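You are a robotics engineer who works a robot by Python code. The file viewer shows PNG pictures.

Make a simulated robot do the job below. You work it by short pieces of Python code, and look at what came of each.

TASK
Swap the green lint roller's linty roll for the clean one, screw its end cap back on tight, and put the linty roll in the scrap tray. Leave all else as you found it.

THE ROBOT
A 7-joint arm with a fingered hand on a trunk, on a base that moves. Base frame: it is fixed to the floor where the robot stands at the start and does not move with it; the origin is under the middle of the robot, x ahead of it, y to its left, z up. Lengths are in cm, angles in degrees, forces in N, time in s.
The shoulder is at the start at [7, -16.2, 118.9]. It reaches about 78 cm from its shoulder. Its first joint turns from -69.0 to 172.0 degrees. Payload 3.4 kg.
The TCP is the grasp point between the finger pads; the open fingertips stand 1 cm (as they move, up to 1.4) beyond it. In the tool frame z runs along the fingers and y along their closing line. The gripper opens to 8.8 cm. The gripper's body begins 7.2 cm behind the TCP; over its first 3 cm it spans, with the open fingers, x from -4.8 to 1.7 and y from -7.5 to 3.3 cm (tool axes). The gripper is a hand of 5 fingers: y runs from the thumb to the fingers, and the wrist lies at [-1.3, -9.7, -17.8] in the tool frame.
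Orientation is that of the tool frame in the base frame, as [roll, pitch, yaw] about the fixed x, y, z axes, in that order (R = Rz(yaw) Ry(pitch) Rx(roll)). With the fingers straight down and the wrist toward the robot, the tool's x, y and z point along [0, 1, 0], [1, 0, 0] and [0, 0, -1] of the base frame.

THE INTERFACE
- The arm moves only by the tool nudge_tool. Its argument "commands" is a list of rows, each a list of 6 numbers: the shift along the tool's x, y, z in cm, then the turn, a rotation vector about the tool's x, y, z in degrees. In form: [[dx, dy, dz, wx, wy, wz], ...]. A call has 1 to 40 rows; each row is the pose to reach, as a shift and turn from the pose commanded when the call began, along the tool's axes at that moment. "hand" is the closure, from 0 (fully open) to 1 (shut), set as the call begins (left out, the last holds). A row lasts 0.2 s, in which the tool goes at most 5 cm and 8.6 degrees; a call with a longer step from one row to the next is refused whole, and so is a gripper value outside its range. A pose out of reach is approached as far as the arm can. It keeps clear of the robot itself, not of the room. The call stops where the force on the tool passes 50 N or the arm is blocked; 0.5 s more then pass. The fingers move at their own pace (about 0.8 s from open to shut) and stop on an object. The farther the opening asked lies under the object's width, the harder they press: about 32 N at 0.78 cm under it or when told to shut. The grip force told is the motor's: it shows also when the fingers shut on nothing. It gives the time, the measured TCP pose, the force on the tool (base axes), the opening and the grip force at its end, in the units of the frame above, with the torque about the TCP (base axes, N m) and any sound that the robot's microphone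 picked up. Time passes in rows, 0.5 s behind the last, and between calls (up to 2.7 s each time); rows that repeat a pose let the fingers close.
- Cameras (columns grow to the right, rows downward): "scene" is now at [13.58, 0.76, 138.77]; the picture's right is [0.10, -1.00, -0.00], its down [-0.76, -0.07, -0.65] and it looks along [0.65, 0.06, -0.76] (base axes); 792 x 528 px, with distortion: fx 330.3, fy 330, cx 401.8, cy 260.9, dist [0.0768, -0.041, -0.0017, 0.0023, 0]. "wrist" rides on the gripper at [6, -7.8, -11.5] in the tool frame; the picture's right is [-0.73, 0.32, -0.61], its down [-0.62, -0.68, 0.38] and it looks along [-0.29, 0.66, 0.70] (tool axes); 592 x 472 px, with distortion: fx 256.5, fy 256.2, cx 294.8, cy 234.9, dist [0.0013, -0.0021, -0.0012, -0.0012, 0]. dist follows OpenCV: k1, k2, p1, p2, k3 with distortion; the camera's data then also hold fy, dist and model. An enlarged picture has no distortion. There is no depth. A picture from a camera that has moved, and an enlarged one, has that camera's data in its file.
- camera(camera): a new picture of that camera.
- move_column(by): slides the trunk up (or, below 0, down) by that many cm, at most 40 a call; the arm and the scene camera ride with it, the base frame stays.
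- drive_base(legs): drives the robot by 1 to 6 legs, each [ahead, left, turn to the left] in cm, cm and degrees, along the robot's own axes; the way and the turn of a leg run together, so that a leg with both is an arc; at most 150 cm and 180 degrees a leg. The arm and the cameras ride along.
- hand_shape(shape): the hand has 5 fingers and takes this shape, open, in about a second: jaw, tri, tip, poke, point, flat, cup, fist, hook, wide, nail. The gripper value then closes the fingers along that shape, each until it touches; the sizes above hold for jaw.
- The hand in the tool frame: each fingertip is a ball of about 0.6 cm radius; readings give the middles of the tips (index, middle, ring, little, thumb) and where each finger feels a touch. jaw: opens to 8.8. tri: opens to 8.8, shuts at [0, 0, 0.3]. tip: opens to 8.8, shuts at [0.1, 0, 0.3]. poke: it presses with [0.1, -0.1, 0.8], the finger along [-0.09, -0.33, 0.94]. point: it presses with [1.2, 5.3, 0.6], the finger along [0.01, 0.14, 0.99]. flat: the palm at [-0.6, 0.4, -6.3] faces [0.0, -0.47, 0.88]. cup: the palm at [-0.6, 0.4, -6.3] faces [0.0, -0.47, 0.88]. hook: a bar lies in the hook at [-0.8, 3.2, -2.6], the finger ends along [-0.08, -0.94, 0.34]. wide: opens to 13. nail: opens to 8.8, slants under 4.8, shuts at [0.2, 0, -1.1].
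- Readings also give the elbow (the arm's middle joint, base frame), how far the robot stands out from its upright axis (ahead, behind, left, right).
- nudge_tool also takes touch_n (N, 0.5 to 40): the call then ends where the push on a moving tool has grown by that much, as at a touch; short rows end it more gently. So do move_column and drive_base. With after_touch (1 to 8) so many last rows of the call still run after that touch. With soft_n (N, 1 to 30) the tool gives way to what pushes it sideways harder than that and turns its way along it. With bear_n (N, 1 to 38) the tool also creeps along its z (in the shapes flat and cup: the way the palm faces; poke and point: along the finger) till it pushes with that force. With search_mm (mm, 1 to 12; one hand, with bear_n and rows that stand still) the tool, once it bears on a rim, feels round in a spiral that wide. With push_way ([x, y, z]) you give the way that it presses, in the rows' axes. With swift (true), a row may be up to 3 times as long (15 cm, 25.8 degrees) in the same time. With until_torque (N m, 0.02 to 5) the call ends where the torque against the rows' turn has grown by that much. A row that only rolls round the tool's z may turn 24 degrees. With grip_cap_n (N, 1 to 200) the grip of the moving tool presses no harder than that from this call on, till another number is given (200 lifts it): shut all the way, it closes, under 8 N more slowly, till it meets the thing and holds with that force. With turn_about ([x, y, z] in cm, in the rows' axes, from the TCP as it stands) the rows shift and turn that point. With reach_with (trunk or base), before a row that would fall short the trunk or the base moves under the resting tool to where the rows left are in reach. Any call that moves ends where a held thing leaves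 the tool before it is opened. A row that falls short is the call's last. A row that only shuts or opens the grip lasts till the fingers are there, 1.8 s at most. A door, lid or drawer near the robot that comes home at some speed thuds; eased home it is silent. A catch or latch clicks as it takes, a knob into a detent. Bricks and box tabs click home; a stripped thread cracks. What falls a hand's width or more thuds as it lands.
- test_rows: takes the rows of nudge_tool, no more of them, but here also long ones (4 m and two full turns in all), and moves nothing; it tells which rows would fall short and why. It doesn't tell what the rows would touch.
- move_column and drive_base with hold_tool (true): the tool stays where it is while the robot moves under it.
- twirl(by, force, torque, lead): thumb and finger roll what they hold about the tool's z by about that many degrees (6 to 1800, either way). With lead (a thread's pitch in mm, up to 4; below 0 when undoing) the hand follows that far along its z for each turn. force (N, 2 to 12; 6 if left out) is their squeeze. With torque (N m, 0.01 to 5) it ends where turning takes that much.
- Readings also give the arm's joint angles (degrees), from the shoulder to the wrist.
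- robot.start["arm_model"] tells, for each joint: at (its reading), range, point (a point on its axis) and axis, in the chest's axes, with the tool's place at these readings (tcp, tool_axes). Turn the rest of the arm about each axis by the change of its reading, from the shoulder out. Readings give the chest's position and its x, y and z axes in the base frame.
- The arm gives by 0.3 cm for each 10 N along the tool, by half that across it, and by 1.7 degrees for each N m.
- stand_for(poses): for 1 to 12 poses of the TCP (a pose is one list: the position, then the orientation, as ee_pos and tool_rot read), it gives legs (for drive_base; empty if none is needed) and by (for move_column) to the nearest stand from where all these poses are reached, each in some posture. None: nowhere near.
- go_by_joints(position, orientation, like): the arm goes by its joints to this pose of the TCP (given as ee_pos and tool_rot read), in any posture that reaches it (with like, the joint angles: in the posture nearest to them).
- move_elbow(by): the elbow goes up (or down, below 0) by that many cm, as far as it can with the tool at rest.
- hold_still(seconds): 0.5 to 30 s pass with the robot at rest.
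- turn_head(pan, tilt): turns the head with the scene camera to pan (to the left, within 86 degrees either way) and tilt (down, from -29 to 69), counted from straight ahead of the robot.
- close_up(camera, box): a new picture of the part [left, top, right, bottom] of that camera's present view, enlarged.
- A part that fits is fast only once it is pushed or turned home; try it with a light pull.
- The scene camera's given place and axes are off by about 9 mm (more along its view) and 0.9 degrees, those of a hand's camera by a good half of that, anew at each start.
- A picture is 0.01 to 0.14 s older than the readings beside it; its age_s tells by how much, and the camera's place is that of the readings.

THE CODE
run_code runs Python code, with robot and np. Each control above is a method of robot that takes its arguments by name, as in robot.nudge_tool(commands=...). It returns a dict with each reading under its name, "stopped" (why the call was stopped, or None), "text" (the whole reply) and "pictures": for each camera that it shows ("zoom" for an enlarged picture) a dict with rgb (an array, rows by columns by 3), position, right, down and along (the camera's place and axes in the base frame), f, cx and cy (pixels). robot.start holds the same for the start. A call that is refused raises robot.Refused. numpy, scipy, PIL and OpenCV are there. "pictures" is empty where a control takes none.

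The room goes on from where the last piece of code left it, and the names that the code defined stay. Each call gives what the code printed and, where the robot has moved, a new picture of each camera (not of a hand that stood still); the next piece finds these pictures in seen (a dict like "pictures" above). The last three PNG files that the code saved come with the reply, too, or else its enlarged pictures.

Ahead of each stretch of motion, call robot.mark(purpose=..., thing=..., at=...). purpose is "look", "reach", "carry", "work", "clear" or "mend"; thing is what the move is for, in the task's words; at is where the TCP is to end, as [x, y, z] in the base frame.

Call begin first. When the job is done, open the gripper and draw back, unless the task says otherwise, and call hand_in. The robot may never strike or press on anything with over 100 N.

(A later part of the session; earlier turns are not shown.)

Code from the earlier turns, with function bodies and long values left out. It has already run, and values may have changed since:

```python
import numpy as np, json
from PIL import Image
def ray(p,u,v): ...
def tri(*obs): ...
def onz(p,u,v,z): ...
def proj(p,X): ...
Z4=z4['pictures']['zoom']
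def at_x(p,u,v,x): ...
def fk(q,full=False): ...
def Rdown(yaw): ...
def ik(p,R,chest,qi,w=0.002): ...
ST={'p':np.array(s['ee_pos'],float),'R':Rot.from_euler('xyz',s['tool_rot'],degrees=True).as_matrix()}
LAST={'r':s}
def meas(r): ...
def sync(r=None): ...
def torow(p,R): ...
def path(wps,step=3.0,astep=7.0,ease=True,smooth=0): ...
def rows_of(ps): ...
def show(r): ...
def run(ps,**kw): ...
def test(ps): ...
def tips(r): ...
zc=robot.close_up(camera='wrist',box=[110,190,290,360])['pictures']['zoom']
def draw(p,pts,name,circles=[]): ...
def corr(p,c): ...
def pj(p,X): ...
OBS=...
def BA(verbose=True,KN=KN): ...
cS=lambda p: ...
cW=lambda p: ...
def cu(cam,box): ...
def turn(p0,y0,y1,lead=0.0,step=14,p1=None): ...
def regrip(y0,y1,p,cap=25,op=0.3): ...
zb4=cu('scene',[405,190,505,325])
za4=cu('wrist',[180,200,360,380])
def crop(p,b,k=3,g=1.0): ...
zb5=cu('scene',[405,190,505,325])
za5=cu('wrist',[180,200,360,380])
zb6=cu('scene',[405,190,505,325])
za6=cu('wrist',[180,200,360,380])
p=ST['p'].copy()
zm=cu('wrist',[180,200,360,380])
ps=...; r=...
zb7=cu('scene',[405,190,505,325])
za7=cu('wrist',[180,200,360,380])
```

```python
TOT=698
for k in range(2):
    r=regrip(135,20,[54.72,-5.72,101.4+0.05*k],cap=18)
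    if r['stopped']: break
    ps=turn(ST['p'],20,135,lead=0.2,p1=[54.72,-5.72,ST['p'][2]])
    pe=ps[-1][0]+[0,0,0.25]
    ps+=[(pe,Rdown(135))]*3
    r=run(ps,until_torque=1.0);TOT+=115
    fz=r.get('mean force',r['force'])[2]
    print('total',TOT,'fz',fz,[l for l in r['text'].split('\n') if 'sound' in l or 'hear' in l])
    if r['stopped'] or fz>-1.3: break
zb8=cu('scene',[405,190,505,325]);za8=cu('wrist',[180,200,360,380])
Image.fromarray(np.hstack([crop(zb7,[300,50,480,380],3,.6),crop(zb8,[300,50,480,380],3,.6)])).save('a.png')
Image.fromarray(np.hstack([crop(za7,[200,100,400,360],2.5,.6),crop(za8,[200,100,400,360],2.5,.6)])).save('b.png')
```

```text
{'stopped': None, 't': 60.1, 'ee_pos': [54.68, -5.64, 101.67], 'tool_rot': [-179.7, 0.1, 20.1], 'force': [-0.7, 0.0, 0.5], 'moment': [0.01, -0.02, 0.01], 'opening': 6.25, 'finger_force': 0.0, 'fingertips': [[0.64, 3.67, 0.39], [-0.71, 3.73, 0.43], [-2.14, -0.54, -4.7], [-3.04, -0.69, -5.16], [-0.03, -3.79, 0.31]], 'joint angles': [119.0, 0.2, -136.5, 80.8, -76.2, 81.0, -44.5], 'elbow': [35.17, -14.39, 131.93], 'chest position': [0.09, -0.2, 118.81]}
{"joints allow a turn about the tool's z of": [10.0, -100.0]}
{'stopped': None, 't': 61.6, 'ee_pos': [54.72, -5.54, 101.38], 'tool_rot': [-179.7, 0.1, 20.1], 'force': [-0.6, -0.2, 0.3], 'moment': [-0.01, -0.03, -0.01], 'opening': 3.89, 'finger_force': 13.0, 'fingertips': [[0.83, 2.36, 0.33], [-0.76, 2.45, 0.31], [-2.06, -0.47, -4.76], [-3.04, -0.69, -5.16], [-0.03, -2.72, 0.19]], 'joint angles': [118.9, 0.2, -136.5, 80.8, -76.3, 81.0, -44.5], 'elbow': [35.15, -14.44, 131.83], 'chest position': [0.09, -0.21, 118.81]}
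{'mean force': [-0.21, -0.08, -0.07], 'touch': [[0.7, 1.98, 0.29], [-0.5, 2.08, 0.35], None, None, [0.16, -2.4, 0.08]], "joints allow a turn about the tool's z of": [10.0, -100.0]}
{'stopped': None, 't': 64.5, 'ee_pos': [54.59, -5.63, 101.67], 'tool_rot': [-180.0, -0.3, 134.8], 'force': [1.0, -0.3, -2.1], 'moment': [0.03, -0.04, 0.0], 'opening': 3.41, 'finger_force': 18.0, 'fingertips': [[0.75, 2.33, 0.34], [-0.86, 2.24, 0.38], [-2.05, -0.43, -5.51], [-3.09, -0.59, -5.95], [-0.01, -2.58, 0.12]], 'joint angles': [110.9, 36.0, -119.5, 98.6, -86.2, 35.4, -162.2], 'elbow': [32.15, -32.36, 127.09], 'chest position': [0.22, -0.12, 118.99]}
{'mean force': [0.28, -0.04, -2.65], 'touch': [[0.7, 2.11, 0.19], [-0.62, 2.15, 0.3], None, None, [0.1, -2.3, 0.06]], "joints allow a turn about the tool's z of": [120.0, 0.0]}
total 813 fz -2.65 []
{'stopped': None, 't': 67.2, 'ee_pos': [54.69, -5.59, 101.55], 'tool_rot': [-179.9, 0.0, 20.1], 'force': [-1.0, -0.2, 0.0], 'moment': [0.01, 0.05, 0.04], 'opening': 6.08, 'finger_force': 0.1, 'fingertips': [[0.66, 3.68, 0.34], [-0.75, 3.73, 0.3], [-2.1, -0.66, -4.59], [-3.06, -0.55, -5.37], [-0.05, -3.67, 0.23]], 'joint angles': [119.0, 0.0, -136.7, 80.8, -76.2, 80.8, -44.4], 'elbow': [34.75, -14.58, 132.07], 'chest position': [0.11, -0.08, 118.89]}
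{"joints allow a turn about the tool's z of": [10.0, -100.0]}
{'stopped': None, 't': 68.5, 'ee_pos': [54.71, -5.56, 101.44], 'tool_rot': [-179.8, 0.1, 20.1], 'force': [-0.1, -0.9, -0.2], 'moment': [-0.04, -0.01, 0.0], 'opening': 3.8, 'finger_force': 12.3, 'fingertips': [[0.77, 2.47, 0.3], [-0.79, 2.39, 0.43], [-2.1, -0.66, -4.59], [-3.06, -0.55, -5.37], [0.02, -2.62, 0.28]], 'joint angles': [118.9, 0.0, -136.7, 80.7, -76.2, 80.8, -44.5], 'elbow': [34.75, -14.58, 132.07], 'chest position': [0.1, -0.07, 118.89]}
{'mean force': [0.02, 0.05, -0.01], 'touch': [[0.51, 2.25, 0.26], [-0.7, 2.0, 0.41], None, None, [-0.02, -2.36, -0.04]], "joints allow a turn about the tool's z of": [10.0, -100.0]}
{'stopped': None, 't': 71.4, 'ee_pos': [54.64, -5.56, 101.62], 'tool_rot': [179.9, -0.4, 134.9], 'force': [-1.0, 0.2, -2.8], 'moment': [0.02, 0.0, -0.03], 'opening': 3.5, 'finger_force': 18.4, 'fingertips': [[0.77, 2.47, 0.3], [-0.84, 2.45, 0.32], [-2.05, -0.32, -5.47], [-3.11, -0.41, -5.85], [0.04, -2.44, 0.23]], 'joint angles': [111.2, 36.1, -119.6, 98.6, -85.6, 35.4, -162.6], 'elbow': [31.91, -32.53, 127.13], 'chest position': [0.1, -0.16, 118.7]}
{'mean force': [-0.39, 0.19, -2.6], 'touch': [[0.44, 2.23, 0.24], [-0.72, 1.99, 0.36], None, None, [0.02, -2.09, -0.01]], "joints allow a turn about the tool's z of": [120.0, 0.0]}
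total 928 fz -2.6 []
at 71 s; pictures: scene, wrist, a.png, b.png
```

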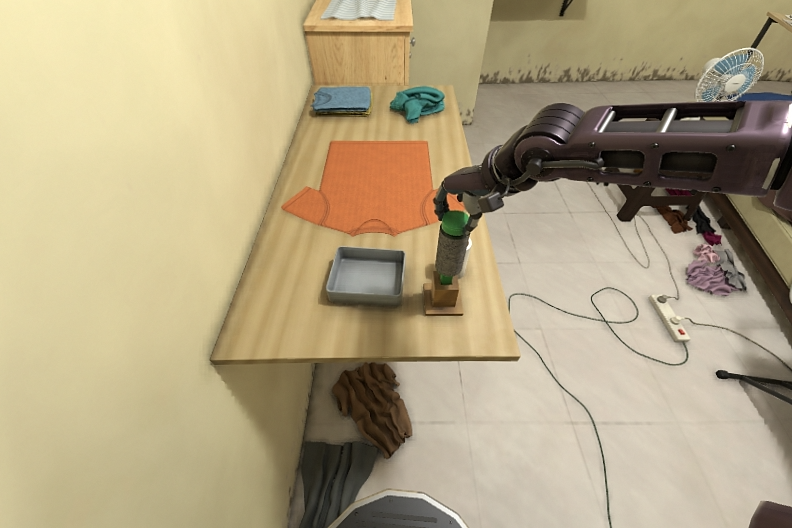

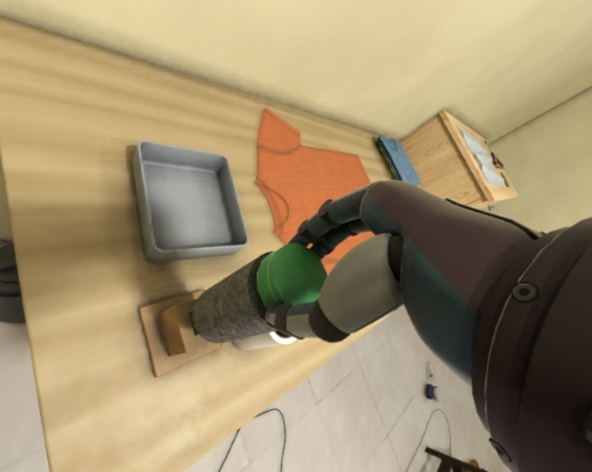

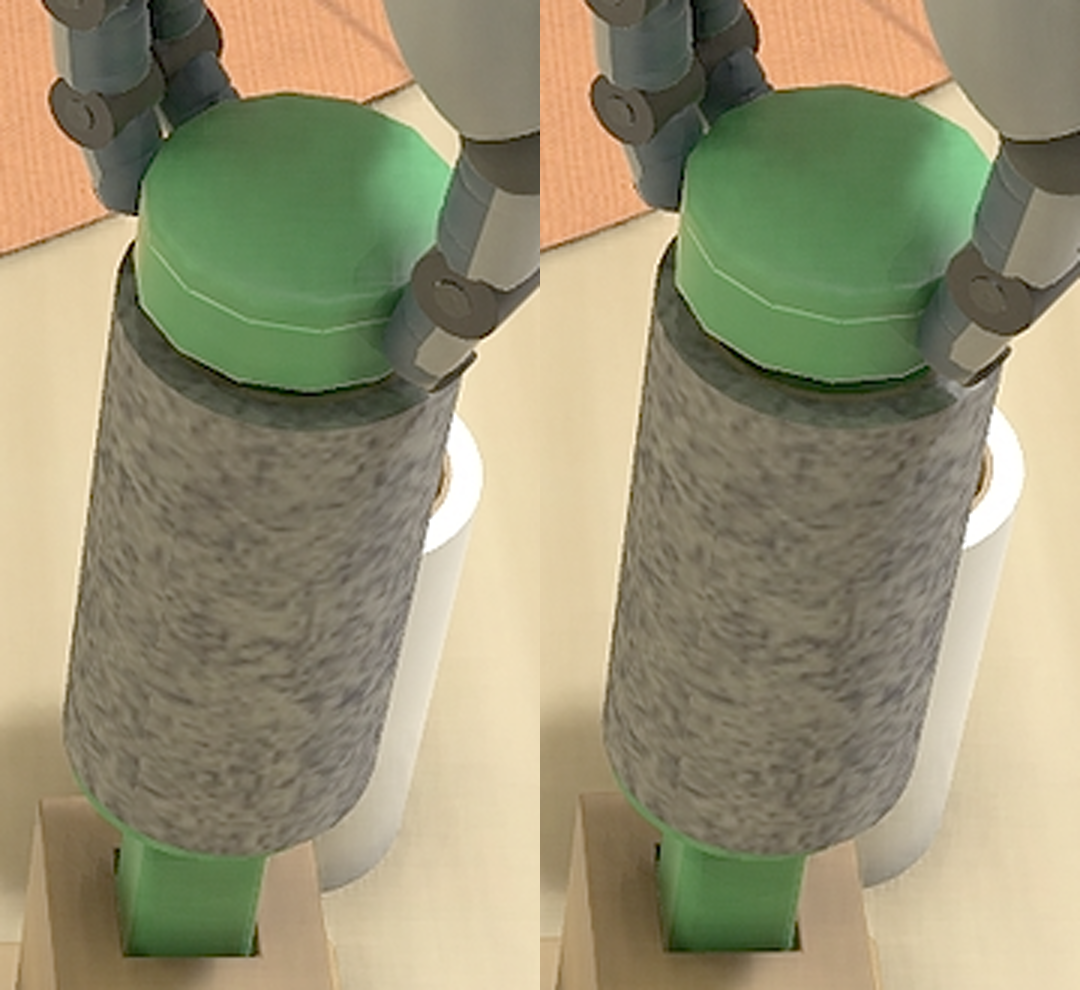

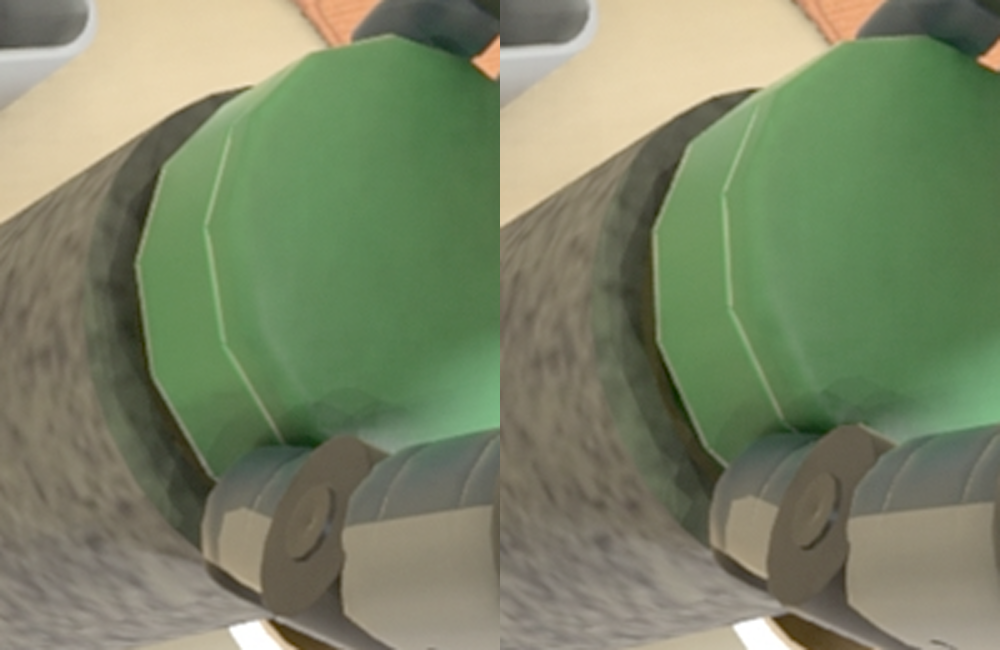

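```python
for k in range(3):
    r=regrip(135,20,[54.72,-5.72,101.5+0.06*k],cap=18)
    if r['stopped']: break
    ps=turn(ST['p'],20,135,lead=0.2,p1=[54.72,-5.72,ST['p'][2]])
    pe=ps[-1][0]+[0,0,0.25]
    ps+=[(pe,Rdown(135))]*3
    r=run(ps,until_torque=1.0);TOT+=115
    fz=r.get('mean force',r['force'])[2]
    print('total',TOT,'fz',fz)
    if r['stopped'] or fz>-1.3: break
zb9=cu('scene',[405,190,505,325]);za9=cu('wrist',[180,200,360,380])
Image.fromarray(np.hstack([crop(zb8,[300,50,480,380],3,.6),crop(zb9,[300,50,480,380],3,.6)])).save('a.png')
Image.fromarray(np.hstack([crop(za8,[200,100,400,360],2.5,.6),crop(za9,[200,100,400,360],2.5,.6)])).save('b.png')
```

```text
{'stopped': None, 't': 74.1, 'ee_pos': [54.7, -5.64, 101.59], 'tool_rot': [-180.0, -0.1, 20.1], 'force': [-0.4, 0.1, 0.3], 'moment': [-0.02, -0.01, -0.02], 'opening': 6.28, 'finger_force': 0.1, 'fingertips': [[0.72, 3.68, 0.41], [-0.83, 3.74, 0.4], [-2.08, -0.59, -4.69], [-2.94, -0.67, -5.17], [0.03, -3.66, 0.3]], 'joint angles': [119.1, 0.0, -136.6, 80.9, -76.3, 81.0, -44.1], 'elbow': [34.89, -13.88, 131.89], 'chest position': [0.06, -0.14, 118.89]}
{"joints allow a turn about the tool's z of": [10.0, -100.0]}
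{'stopped': None, 't': 76.0, 'ee_pos': [54.68, -5.55, 101.55], 'tool_rot': [179.9, 0.0, 20.2], 'force': [0.7, 0.3, -0.1], 'moment': [-0.05, -0.04, -0.03], 'opening': 3.43, 'finger_force': 17.5, 'fingertips': [[0.8, 2.33, 0.27], [-0.83, 2.25, 0.24], [-2.1, -0.54, -5.13], [-3.02, -0.73, -5.38], [0.01, -2.57, 0.09]], 'joint angles': [118.9, -0.1, -136.6, 81.0, -76.5, 81.0, -44.2], 'elbow': [34.89, -13.88, 131.89], 'chest position': [0.07, -0.14, 118.89]}
{'mean force': [-0.07, -0.23, -0.03], 'touch': [[0.63, 1.98, 0.28], [-0.58, 1.99, 0.29], None, None, [0.03, -2.33, 0.14]], "joints allow a turn about the tool's z of": [10.0, -100.0]}
{'stopped': None, 't': 79.1, 'ee_pos': [54.64, -5.57, 101.55], 'tool_rot': [180.0, -0.4, 134.8], 'force': [1.2, -0.6, -2.0], 'moment': [0.03, -0.03, -0.05], 'opening': 3.34, 'finger_force': 17.9, 'fingertips': [[0.8, 2.33, 0.27], [-0.68, 2.28, 0.41], [-2.12, -0.44, -5.5], [-3.13, -0.42, -5.98], [-0.15, -2.58, 0.19]], 'joint angles': [112.7, 35.0, -122.6, 98.3, -84.2, 33.2, -162.6], 'elbow': [32.27, -31.69, 128.13], 'chest position': [0.19, -0.24, 119.01]}
{'mean force': [0.54, -0.44, -2.36], 'touch': [[0.66, 1.99, 0.19], [-0.54, 2.1, 0.41], None, None, [0.07, -2.32, -0.06]], "joints allow a turn about the tool's z of": [120.0, 0.0]}
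total 1043 fz -2.36
{'stopped': None, 't': 82.0, 'ee_pos': [54.67, -5.55, 101.53], 'tool_rot': [-179.7, -0.2, 20.1], 'force': [0.1, 0.1, 0.0], 'moment': [-0.01, -0.01, -0.02], 'opening': 6.21, 'finger_force': 0.0, 'fingertips': [[0.7, 3.76, 0.42], [-0.7, 3.65, 0.3], [-2.09, -0.61, -4.72], [-3.11, -0.67, -5.19], [0.06, -3.83, 0.24]], 'joint angles': [119.2, 0.0, -136.9, 80.9, -76.0, 80.5, -44.3], 'elbow': [35.29, -14.29, 132.26], 'chest position': [0.21, -0.08, 119.02]}
{"joints allow a turn about the tool's z of": [10.0, -100.0]}
{'stopped': None, 't': 83.7, 'ee_pos': [54.69, -5.54, 101.46], 'tool_rot': [-179.7, 0.0, 20.3], 'force': [-0.1, -0.2, -0.1], 'moment': [-0.03, 0.04, -0.03], 'opening': 3.75, 'finger_force': 13.3, 'fingertips': [[0.75, 2.53, 0.32], [-0.72, 2.52, 0.32], [-2.06, -0.58, -4.89], [-3.03, -0.74, -5.47], [0.13, -2.51, 0.25]], 'joint angles': [119.2, 0.0, -136.9, 81.0, -76.1, 80.5, -44.4], 'elbow': [35.29, -14.29, 132.26], 'chest position': [0.22, -0.08, 119.01]}
{'mean force': [0.08, -0.1, 0.04], 'touch': [[0.57, 2.25, 0.34], [-0.75, 2.08, 0.25], None, None, [0.06, -2.0, 0.01]], "joints allow a turn about the tool's z of": [10.0, -100.0]}
{'stopped': None, 't': 86.4, 'ee_pos': [54.59, -5.71, 101.94], 'tool_rot': [-180.0, -0.2, 135.1], 'force': [0.6, -0.3, -0.2], 'moment': [0.0, -0.04, -0.05], 'opening': 3.64, 'finger_force': 12.1, 'fingertips': [[0.65, 2.54, 0.35], [-0.7, 2.4, 0.25], [-2.09, -0.37, -5.48], [-3.13, -0.41, -5.89], [0.0, -2.54, 0.16]], 'joint angles': [112.4, 35.4, -121.4, 98.3, -83.9, 34.4, -163.4], 'elbow': [32.06, -32.08, 127.79], 'chest position': [0.11, -0.32, 119.07]}
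{'mean force': [-0.2, -0.16, -0.31], 'touch': [[0.52, 2.19, 0.32], [-0.7, 2.12, 0.32], None, None, [-0.04, -2.24, -0.02]], "joints allow a turn about the tool's z of": [120.0, 0.0]}
total 1158 fz -0.31
at 86 s; pictures: scene, wrist, a.png, b.png
```

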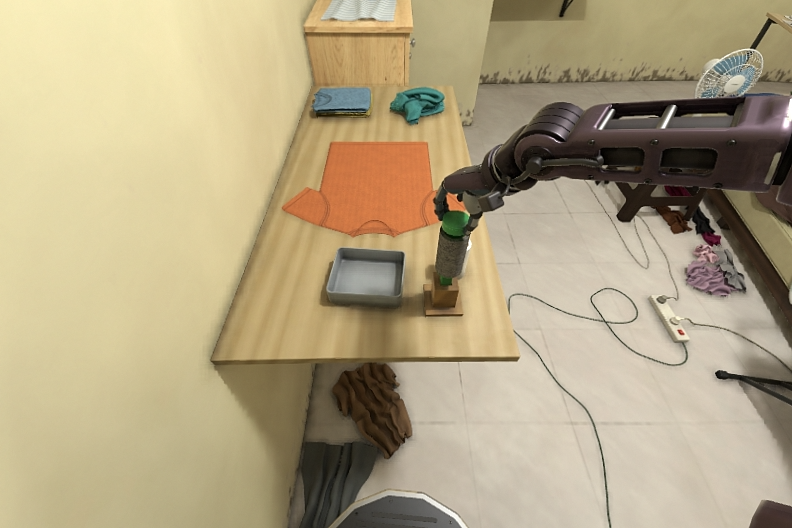

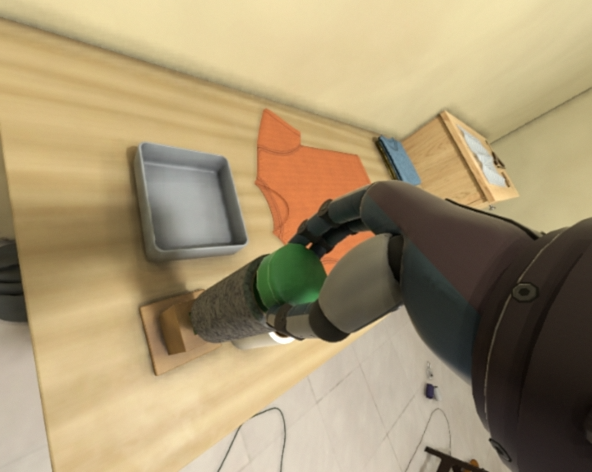

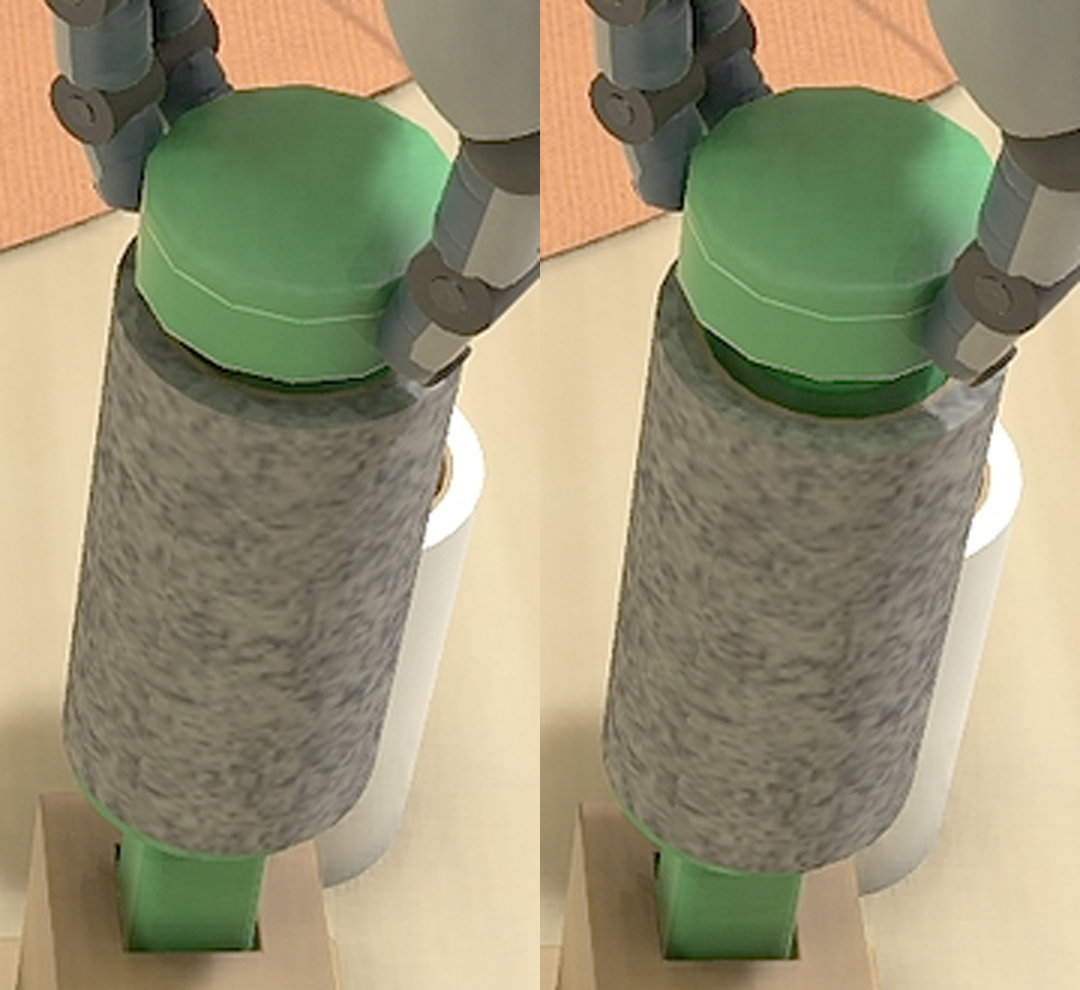

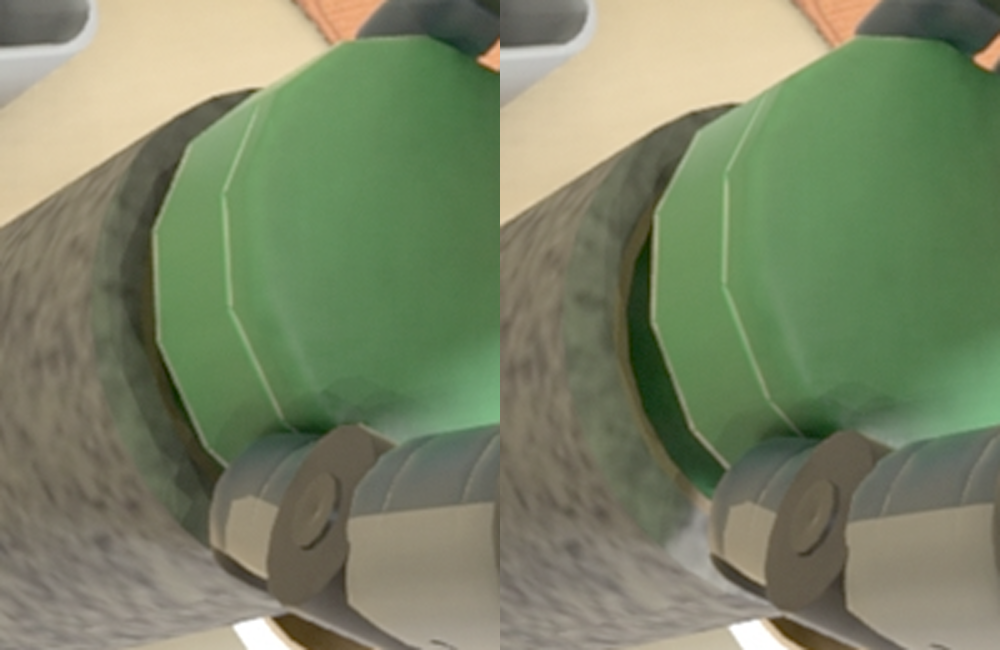

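```python
CAPFREE=(ST['p'].copy(),meas(LAST['r']));print(CAPFREE[0])
Pc=np.array([49.5,-15.0,82.5])
p=ST['p'].copy()
ps=path([(p+[0,0,3.5],Rdown(135))],step=0.9)
sp,sR=ST['p'],ST['R'];ST['p'],ST['R']=ps[-1]
ps2=path([(np.array([50.5,-13.5,105.0]),Rdown(122)),(np.array([49.5,-15,99.0]),Rdown(112)),(Pc,Rdown(110))],step=3,smooth=1)
ST['p'],ST['R']=sp,sR
test(ps+ps2+[(Pc-[0,0,3.5],Rdown(110))])
robot.mark(purpose='carry',thing='end cap',at=[49.5,-15.0,79.2])
r=run(ps,grip_cap_n=15)
zb10=cu('scene',[415,175,495,255]);za10=cu('wrist',[190,210,350,350])
```

```text
[ 54.72        -5.72       101.87388889]
every row is in reach
fingertips at the last pose, as now bent (base frame): [[51.5, -13.4, 78.7], [51.9, -14.7, 78.7], [49.8, -17.0, 84.5], [50.1, -17.9, 84.9], [47.1, -15.7, 78.8]]
{'stopped': None, 't': 87.9, 'ee_pos': [54.69, -5.63, 105.32], 'tool_rot': [-179.8, -0.3, 134.9], 'force': [-0.3, 0.0, -0.6], 'moment': [-0.02, -0.04, 0.04], 'opening': 3.68, 'finger_force': 10.5, 'fingertips': [[0.65, 2.54, 0.35], [-0.65, 2.55, 0.23], [-2.09, -0.37, -5.48], [-3.13, -0.41, -5.89], [0.05, -2.44, 0.25]], 'joint angles': [115.9, 35.6, -119.9, 97.5, -78.5, 37.9, -166.5], 'elbow': [31.41, -32.07, 129.42], 'chest position': [0.11, -0.33, 119.11]}
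{'touch': [[0.53, 2.19, 0.28], [-0.69, 2.11, 0.3], None, None, [-0.06, -2.13, -0.02]], "joints allow a turn about the tool's z of": [120.0, 0.0]}
at 88 s; pictures: scene, wrist, 097_zoom.png, 098_zoom.png
```

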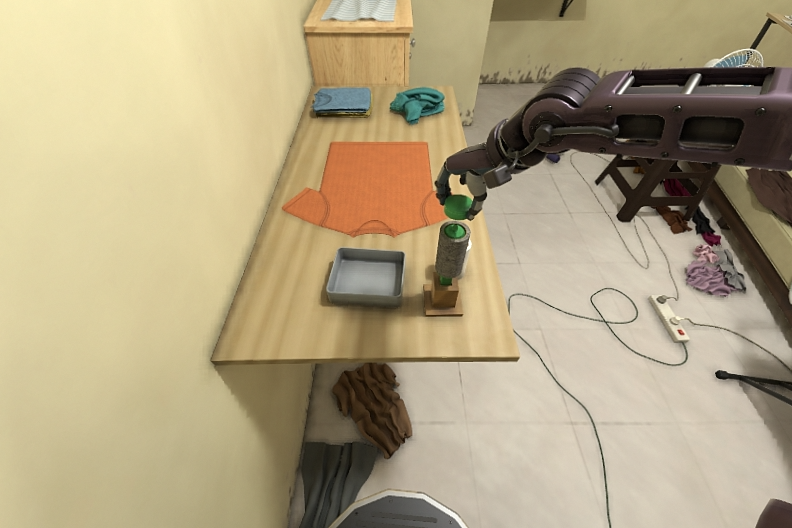

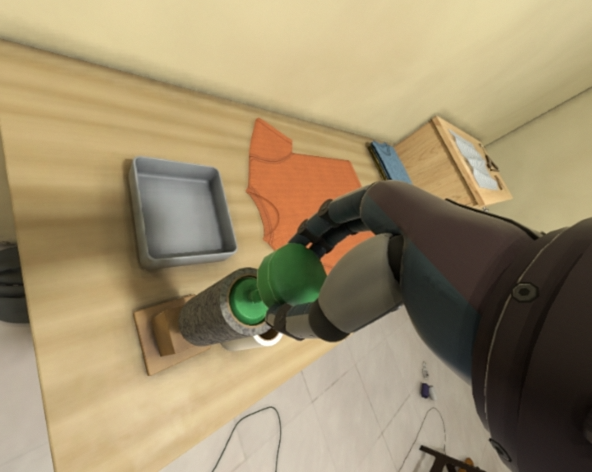

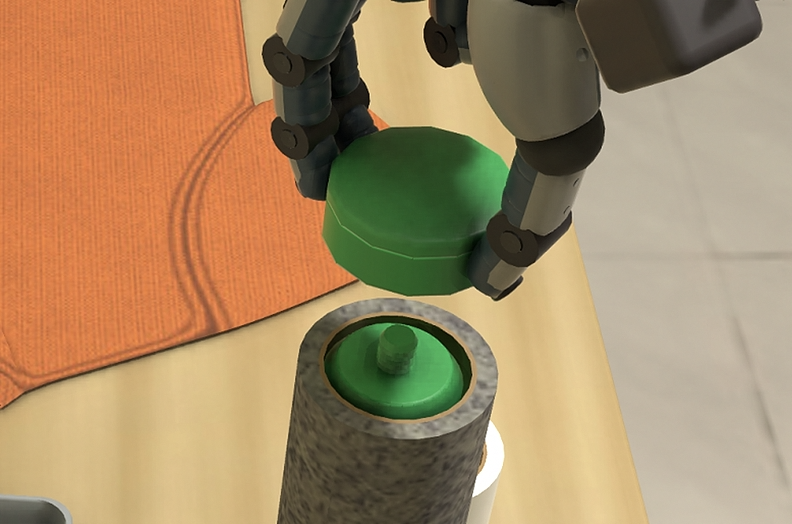

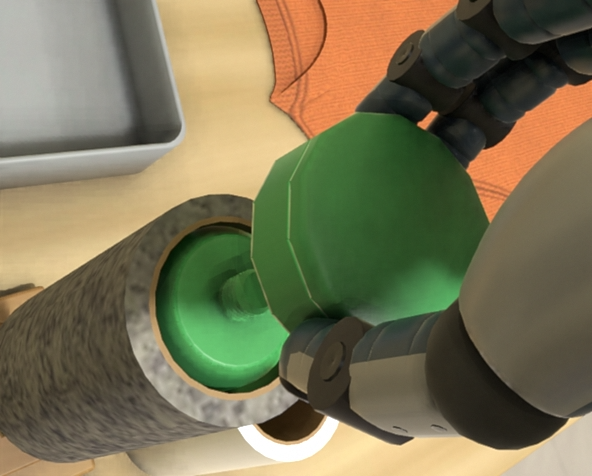

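```python
ps2=path([(np.array([50.5,-13.5,105.0]),Rdown(122)),(np.array([49.5,-15,99.0]),Rdown(112)),(np.array([49.5,-15,80.6]),Rdown(110))],step=3,smooth=1)
r=run(ps2)
p=ST['p'].copy()
r=run([(p-[0,0,d],ST['R']) for d in np.arange(0.3,2.8,0.25)],touch_n=2.5)
print(r['text'])
zb11=cu('scene',[430,270,550,370]);za11=cu('wrist',[190,210,350,350])
```

```text
{'stopped': None, 't': 91.9, 'ee_pos': [49.45, -14.84, 80.54], 'tool_rot': [-179.6, 0.2, 110.1], 'force': [0.0, -0.1, 0.1], 'moment': [-0.01, 0.02, 0.04], 'opening': 3.74, 'finger_force': 10.5, 'fingertips': [[0.65, 2.54, 0.35], [-0.65, 2.55, 0.23], [-2.09, -0.37, -5.48], [-3.13, -0.41, -5.89], [0.01, -2.53, 0.2]], 'joint angles': [79.5, 47.7, -118.5, 104.7, -151.3, 37.8, -105.9], 'elbow': [28.89, -37.31, 113.4], 'chest position': [0.15, -0.16, 118.77]}
{'touch': [[0.5, 2.19, 0.31], [-0.74, 2.09, 0.32], None, None, [-0.01, -2.14, 0.12]], "joints allow a turn about the tool's z of": [150.0, -30.0]}
{'stopped': "stopped in row 9: the force on the tool changed by as much as was asked; the commanded pose now lies on the row's line, as far along as the tool got", 't': 94.1, 'ee_pos': [49.43, -14.89, 79.13], 'tool_rot': [179.9, 0.1, 110.1], 'force': [1.2, -0.3, -0.3], 'moment': [0.03, -0.02, 0.03], 'opening': 3.71, 'finger_force': 13.0, 'fingertips': [[0.65, 2.54, 0.35], [-0.72, 2.4, 0.3], [-2.09, -0.37, -5.48], [-3.13, -0.41, -5.89], [0.18, -2.54, 0.15]], 'joint angles': [76.3, 47.1, -117.4, 102.5, -154.6, 36.8, -104.5], 'elbow': [29.08, -37.05, 111.86], 'chest position': [0.14, -0.15, 118.77]}
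{'touch': [[0.54, 2.16, 0.34], [-0.72, 2.05, 0.25], None, None, [0.13, -2.16, 0.05]], "joints allow a turn about the tool's z of": [150.0, -30.0], 'stopped in row 9': "the force on the tool changed by as much as was asked; the commanded pose now lies on the row's line, as far along as the tool got"}
t: 94.1
ee_pos: [49.43, -14.89, 79.13]
tool_rot: [179.9, 0.1, 110.1]
force: [1.2, -0.3, -0.3]
moment: [0.03, -0.02, 0.03]
opening: 3.71
finger_force: 13.0
shape: tri
fingertips: [[0.65, 2.54, 0.35], [-0.72, 2.4, 0.3], [-2.09, -0.37, -5.48], [-3.13, -0.41, -5.89], [0.18, -2.54, 0.15]]
touch: [[0.54, 2.16, 0.34], [-0.72, 2.05, 0.25], -, -, [0.13, -2.16, 0.05]]
joint angles: [76.3, 47.1, -117.4, 102.5, -154.6, 36.8, -104.5]
elbow: [29.08, -37.05, 111.86]
joints allow a turn about the tool's z of: [150.0, -30.0]
trunk travel left (down, up): [-67.4, 26.6]
robot x, y, heading: [-0.07, -0.19, 0.0]
stands out: [55.0, 26.1, 26.1, 44.7]
chest position: [0.14, -0.15, 118.77]
chest axes: [[1.0, 0.0, -0.0006], [0.0, 1.0, 0.0017], [0.0006, -0.0017, 1.0]]
head pan, tilt: [5.5, 49.6]
stopped in row 9: the force on the tool changed by as much as was asked; the commanded pose now lies on the row's line, as far along as the tool got
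at 94 s; pictures: scene, wrist, 102_zoom.png, 103_zoom.png
```

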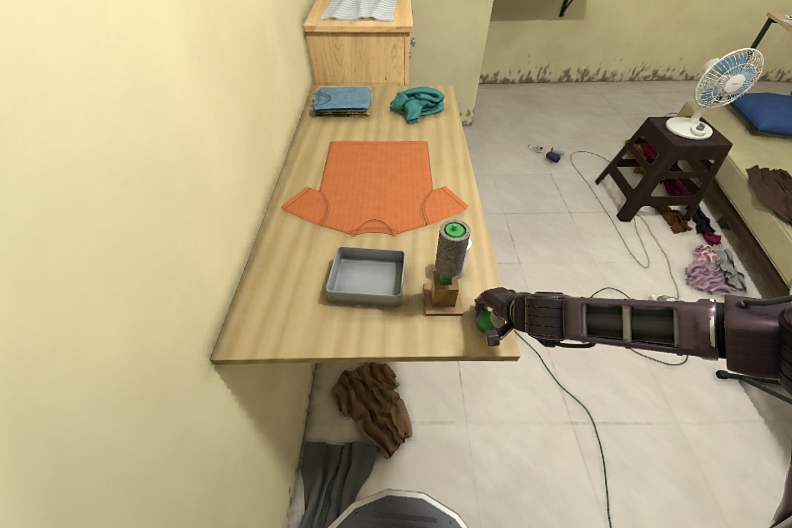

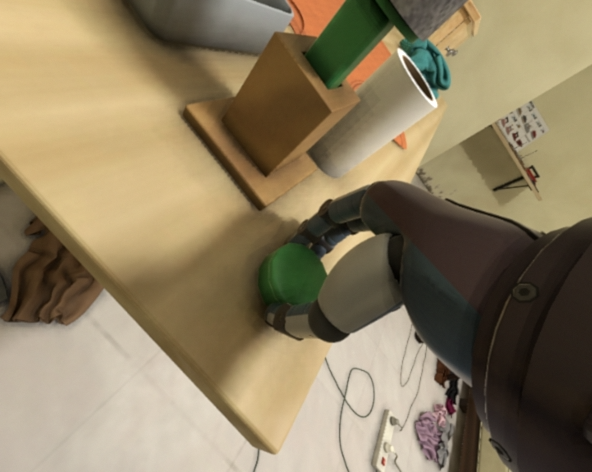

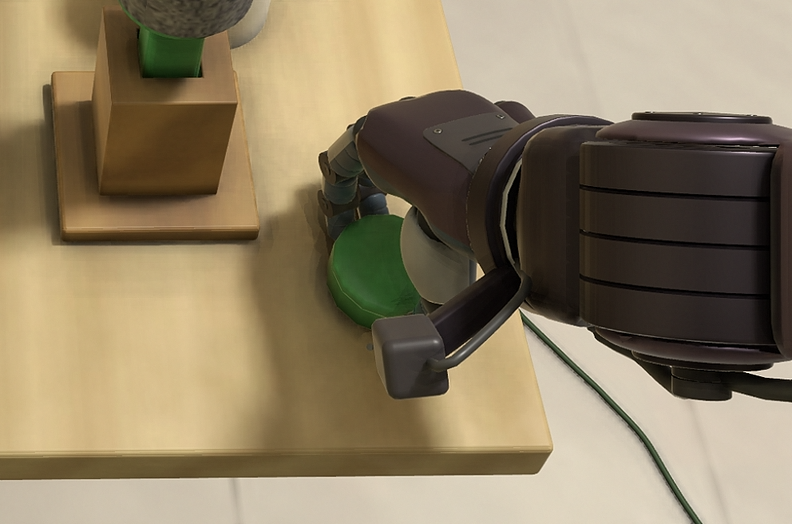

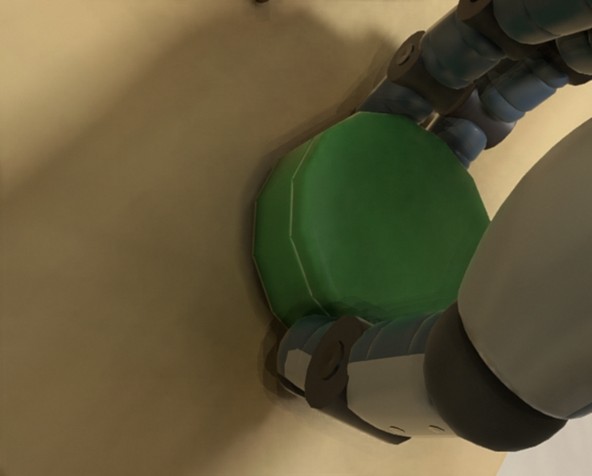

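```python
CAPT=meas(LAST['r'])[0].copy()
zs1=cu('wrist',[170,10,450,230]);zs2=cu('scene',[425,210,485,250]);zs3=cu('scene',[315,235,425,315])
```

```text
at 94 s; pictures: 105_zoom.png, 106_zoom.png, 107_zoom.png
```

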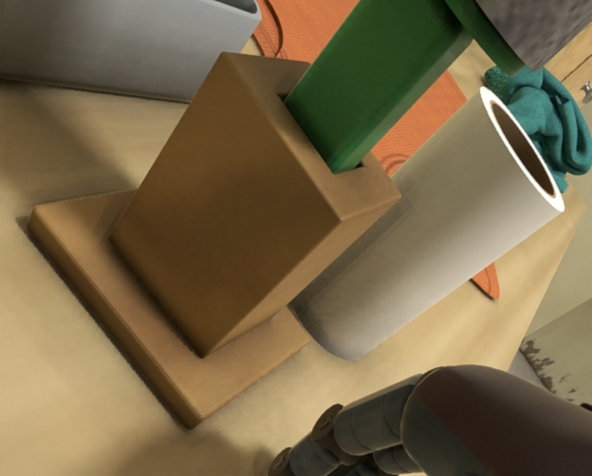

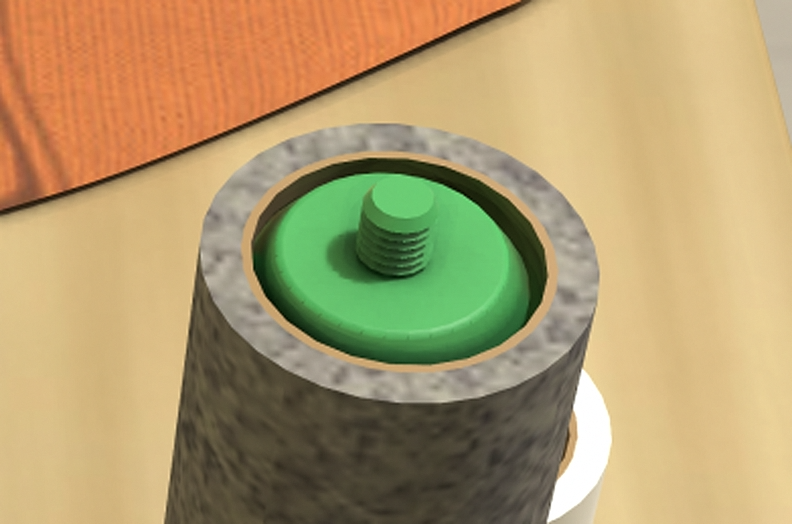

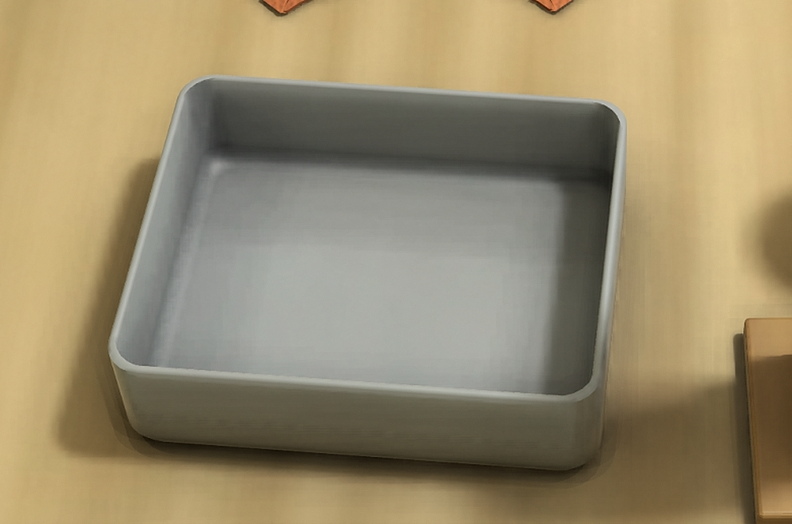

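```python
OBS['b_nl'].append((1,zs1,34,206,2.5));OBS['b_nr'].append((1,zs1,200,420,3));OBS['t_nl'].append((1,zs1,221,52,2.5));OBS['t_nr'].append((1,zs1,341,221,2.5))
OBS['u_nl'].append((1,zs1,109,236,2.5));OBS['u_nr'].append((1,zs1,202,357,2.5));OBS['sleeve'].append((1,zs1,497,300,2.5))
OBS['white']=[(1,zc,198,116,3),(1,zs1,521,148,4)]
CC,XX=BA()
for z in (82.5,83,83.5): print(z,[onz(cS(zs3),u,v,z) for u,v in [(107,362),(597,402),(631,102),(188,73)]])
print(tri((cS(zs3),107,362),(cW(Z4),88,205)),tri((cS(zs3),597,402),(cW(Z4),311,377)),tri((cS(zs3),631,102),(cW(Z4),386,238)))
print('roll top',onz(cS(zs2),400,261,99.7),onz(cS(zs2),200,250,99.7),onz(cS(zs2),600,275,99.7),'bore',onz(cS(zs2),252,250,99.7),onz(cS(zs2),548,270,99.7))
print('stud',tri((cS(zs2),396,251),(cW(za10),239,297)))
```

```text
[[ 0.28 -0.56 -0.75 -0.27  1.    0.5 ]
 [-0.28 -0.14 -1.18 -0.34  0.6  -0.12]] 22.917515530641886 cap [ 54.78  -5.7  101.37] [0.12 0.09 0.14] table [ 43.09 -20.55  78.04]
b_nl [50.51 -2.13 78.78] [[0.0, -1.0], [4.0, 0.0], [1.0, 1.0], [-1.0, -2.0]]
b_nr [ 51.17 -10.09  78.83] [[1.0, -0.0], [-0.0, 3.0], [1.0, -3.0]]
b_fl [58.19 -1.45 78.87] [[-0.0, 1.0], [-0.0, -0.0], [-0.0, -1.0]]
t_nl [52.2  -3.63 85.36] [[2.0, -0.0], [-0.0, -1.0], [-3.0, -1.0], [-1.0, 0.0]]
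t_nr [52.73 -8.37 85.33] [[1.0, 0.0], [2.0, -1.0], [-1.0, -1.0]]
t_fl [56.8  -3.23 85.34] [[0.0, 0.0], [1.0, -0.0], [-0.0, 1.0]]
u_nl [52.21 -3.64 78.95] [[-1.0, 0.0], [-4.0, 2.0], [-0.0, -2.0], [-1.0, 1.0]]
u_nr [52.74 -8.37 78.88] [[-1.0, -0.0], [-0.0, 0.0], [-0.0, 0.0]]
tabL [37.65 38.58 78.04] [[-1.0, 1.0], [1.0, -0.0]]
tabR [ 43.09 -20.55  78.04] [[-1.0, -1.0], [-1.0, 3.0], [0.0, -1.0]]
sleeve [ 86.04 -13.01  78.27] [[0.0, 2.0], [0.0, -2.0], [-0.0, -1.0]]
neckR [73.24  6.46 78.25] [[-0.0, -1.0], [-1.0, 1.0]]
neckL [72.12 17.33 78.25] [[-0.0, -0.0], [-0.0, 0.0]]
sleeveL [81.62 38.66 78.26] [[0.0, 0.0], [-0.0, -0.0]]
hemL [116.26  32.27  78.27] [[1.0, 0.0], [-0.0, -0.0]]
cap [ 54.78  -5.7  101.37] [[-1.0, 1.0], [-1.0, 1.0], [2.0, -4.0]]
white [63.24 -8.38 87.81] [[1.0, -1.0], [-1.0, -1.0]]
[[-2.0, -1.0], [2.0, -1.0], [6.0, 14.0], [-1.0, 2.0], [19.0, -1.0]]
82.5 [array([52.17, 18.97, 82.5 ]), array([51.93,  3.2 , 82.5 ]), array([64.74,  3.03, 82.5 ]), array([64.8 , 18.93, 82.5 ])]
83 [array([51.83, 18.81, 83.  ]), array([51.6 ,  3.18, 83.  ]), array([64.29,  3.  , 83.  ]), array([64.35, 18.77, 83.  ])]
83.5 [array([51.49, 18.65, 83.5 ]), array([51.26,  3.15, 83.5 ]), array([63.84,  2.98, 83.5 ]), array([63.9 , 18.61, 83.5 ])]
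(array([52.03, 18.92, 82.65]), [0.03, 0.03]) (array([52.28,  3.22, 82.16]), [0.1, 0.1]) (array([65.02,  3.04, 82.11]), [0.05, 0.05])
roll top [54.74 -5.82 99.7 ] [54.72 -3.2  99.7 ] [54.7  -8.42 99.7 ] bore [54.78 -3.88 99.7 ] [54.74 -7.74 99.7 ]
stud (array([54.83, -5.76, 99.79]), [0.01, 0.01])
at 94 s; pictures: none, as the robot has not moved
```

```python
p=ST['p'].copy()
robot.mark(purpose='clear',thing='end cap',at=[49.4,-15.0,84.0])
ps=[(p,ST['R'])]+[(p+[0,0,d],Rdown(110)) for d in (0.8,2.4,5.0)]
r=run(ps,hand=0.14)
G=np.array([54.75,-5.88,98.4])
robot.mark(purpose='reach',thing='linty roll',at=list(G))
ps=path([(np.array([49.6,-14.8,101.0]),Rdown(108)),(np.array([51.5,-11.5,104.5]),Rdown(103)),(G+[0,0,5.8],Rdown(95)),(G+[0,0,3],Rdown(95))],step=3,smooth=1)
ps=ps[:-2]+[(G+[0,0,d],Rdown(95)) for d in (3.0,1.7,0.6,0)]
print(np.array([q for q,_ in ps]).round(1))
r=run(ps)
za12=cu('wrist',[190,190,370,380]);zb12=cu('scene',[405,180,505,290])
T=tips(r);draw(cW(za12),T,'a.png',[((54.75,-5.8,99.7),2.6)]);draw(cS(zb12),T,'b.png',[((54.75,-5.8,99.7),2.6)])
```

```text
{'stopped': None, 't': 96.3, 'ee_pos': [49.37, -15.01, 83.95], 'tool_rot': [-179.6, -0.1, 110.0], 'force': [0.5, 0.4, 0.0], 'moment': [-0.02, -0.01, -0.01], 'opening': 7.6, 'finger_force': 0.2, 'fingertips': [[0.85, 4.46, 0.32], [-0.73, 4.38, 0.27], [-2.02, -0.63, -4.65], [-3.15, -0.65, -5.15], [0.04, -4.42, 0.28]], 'joint angles': [84.7, 50.1, -118.5, 109.4, -145.6, 40.1, -109.3], 'elbow': [28.52, -38.38, 115.34], 'chest position': [0.17, -0.16, 118.77]}
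{"joints allow a turn about the tool's z of": [140.0, -20.0]}
[[ 49.4 -14.9  85.4]
 [ 49.5 -14.9  87.3]
 [ 49.5 -14.9  89.9]
 [ 49.5 -14.8  92.7]
 [ 49.5 -14.8  95.6]
 [ 49.6 -14.8  98.4]
 [ 49.9 -14.3 100.9]
 [ 50.7 -12.8 102.9]
 [ 51.9 -10.8 104.1]
 [ 53.3  -8.5 104.3]
 [ 54.3  -6.6 103.8]
 [ 54.8  -5.9 101.4]
 [ 54.8  -5.9 100.1]
 [ 54.8  -5.9  99. ]
 [ 54.8  -5.9  98.4]]
{'stopped': None, 't': 99.7, 'ee_pos': [54.76, -5.89, 98.29], 'tool_rot': [-179.9, -0.3, 94.9], 'force': [0.0, -1.2, 0.1], 'moment': [-0.03, 0.01, -0.02], 'opening': 7.6, 'finger_force': 0.1, 'fingertips': [[0.85, 4.46, 0.32], [-0.73, 4.38, 0.27], [-2.02, -0.63, -4.65], [-3.15, -0.65, -5.15], [0.04, -4.42, 0.28]], 'joint angles': [104.9, 31.6, -115.2, 105.5, -120.8, 59.0, -98.0], 'elbow': [33.86, -30.29, 124.43], 'chest position': [0.13, -0.15, 118.52]}
{"joints allow a turn about the tool's z of": [90.0, -40.0]}
at 100 s; pictures: scene, wrist, a.png, b.png
```

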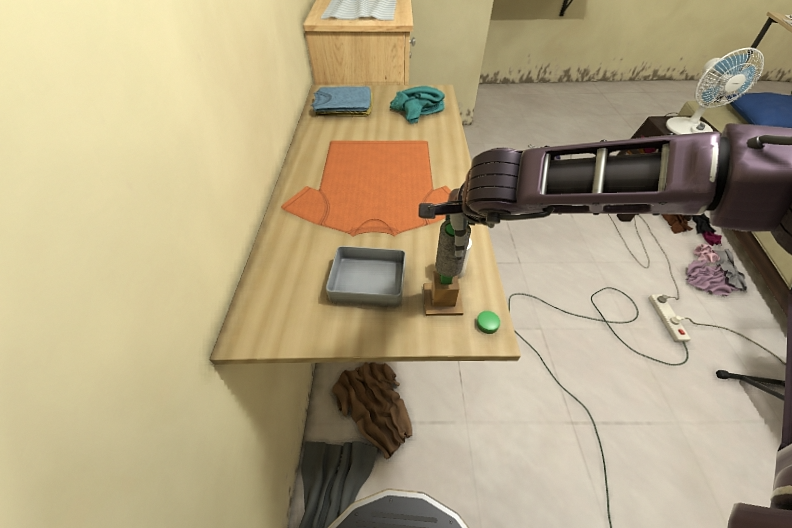

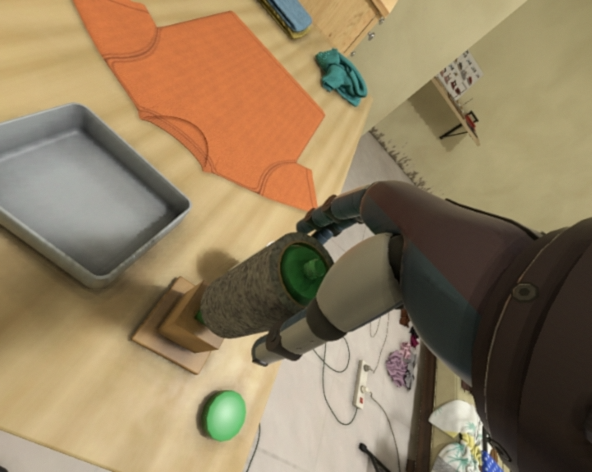

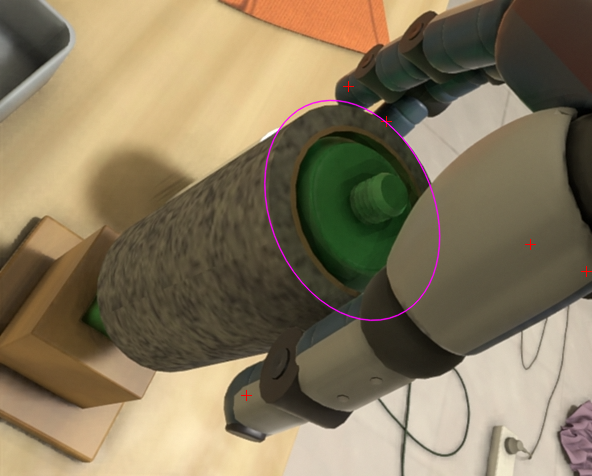

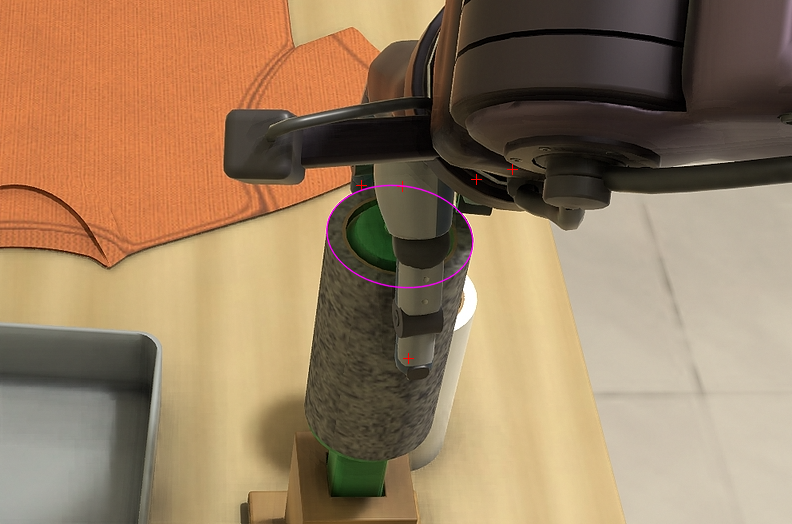

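```python
p=ST['p'].copy();R=ST['R']
robot.mark(purpose='carry',thing='linty roll',at=[58.4,11.0,87.0])
up=[(p+[0,0,d],R) for d in (0.3,0.9,1.8,3)]
test(up+[(p+[0,0,d],R) for d in (6,9,12.7)]+[(np.array([58.4,11,111]),Rdown(95)),(np.array([58.4,11,87]),Rdown(95))])
r=run([(p,R)],hand=1.0,grip_cap_n=12)
r=run(up,touch_n=6)
print(r['text'])
za13=cu('wrist',[190,190,370,380]);zb13=cu('scene',[405,180,505,320])
```

```text
every row is in reach
fingertips at the last pose, as now bent (base frame): [[62.7, 12.2, 86.5], [62.9, 10.7, 86.5], [58.0, 8.9, 91.4], [58.1, 7.9, 92.0], [54.0, 10.6, 86.5]]
{'stopped': None, 't': 101.8, 'ee_pos': [54.77, -5.9, 98.26], 'tool_rot': [-179.8, -0.3, 94.9], 'force': [-0.1, -0.4, -0.3], 'moment': [-0.02, 0.01, -0.02], 'opening': 4.16, 'finger_force': 12.6, 'fingertips': [[0.71, 2.47, 0.27], [-0.72, 2.44, 0.24], [-2.1, -0.61, -5.01], [-2.98, -0.6, -5.54], [0.12, -3.08, 0.27]], 'joint angles': [104.9, 31.6, -115.2, 105.4, -120.8, 59.0, -98.1], 'elbow': [33.86, -30.29, 124.43], 'chest position': [0.14, -0.14, 118.52]}
{'mean force': [0.11, 0.06, -0.11], 'touch': [[0.65, 2.17, 0.34], [-0.58, 1.97, 0.3], None, None, [0.12, -2.7, 0.27]], "joints allow a turn about the tool's z of": [90.0, -40.0]}
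{'stopped': None, 't': 103.5, 'ee_pos': [54.98, -5.94, 101.27], 'tool_rot': [-179.8, -0.3, 94.9], 'force': [0.4, -0.5, -1.6], 'moment': [0.01, 0.01, 0.02], 'opening': 4.11, 'finger_force': 11.8, 'fingertips': [[0.71, 2.47, 0.27], [-0.72, 2.44, 0.24], [-2.18, -0.38, -5.53], [-3.07, -0.37, -5.93], [0.05, -3.06, 0.3]], 'joint angles': [108.3, 32.1, -113.5, 105.5, -116.1, 60.7, -101.0], 'elbow': [33.86, -30.33, 125.94], 'chest position': [0.14, -0.14, 118.52]}
{'touch': [[0.63, 2.07, 0.27], [-0.66, 2.0, 0.27], None, None, [0.16, -2.65, 0.14]], "joints allow a turn about the tool's z of": [80.0, -40.0]}
t: 103.5
ee_pos: [54.98, -5.94, 101.27]
tool_rot: [-179.8, -0.3, 94.9]
force: [0.4, -0.5, -1.6]
moment: [0.01, 0.01, 0.02]
opening: 4.11
finger_force: 11.8
shape: tri
fingertips: [[0.71, 2.47, 0.27], [-0.72, 2.44, 0.24], [-2.18, -0.38, -5.53], [-3.07, -0.37, -5.93], [0.05, -3.06, 0.3]]
touch: [[0.63, 2.07, 0.27], [-0.66, 2.0, 0.27], -, -, [0.16, -2.65, 0.14]]
joint angles: [108.3, 32.1, -113.5, 105.5, -116.1, 60.7, -101.0]
elbow: [33.86, -30.33, 125.94]
joints allow a turn about the tool's z of: [80.0, -40.0]
trunk travel left (down, up): [-67.4, 26.6]
robot x, y, heading: [-0.07, -0.19, 0.0]
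stands out: [60.4, 26.1, 26.1, 37.4]
chest position: [0.14, -0.14, 118.52]
chest axes: [[1.0, 0.0, -0.0011], [0.0, 1.0, 0.0014], [0.0011, -0.0014, 1.0]]
head pan, tilt: [5.5, 49.6]
at 103 s; pictures: scene, wrist, 116_zoom.png, 117_zoom.png
```

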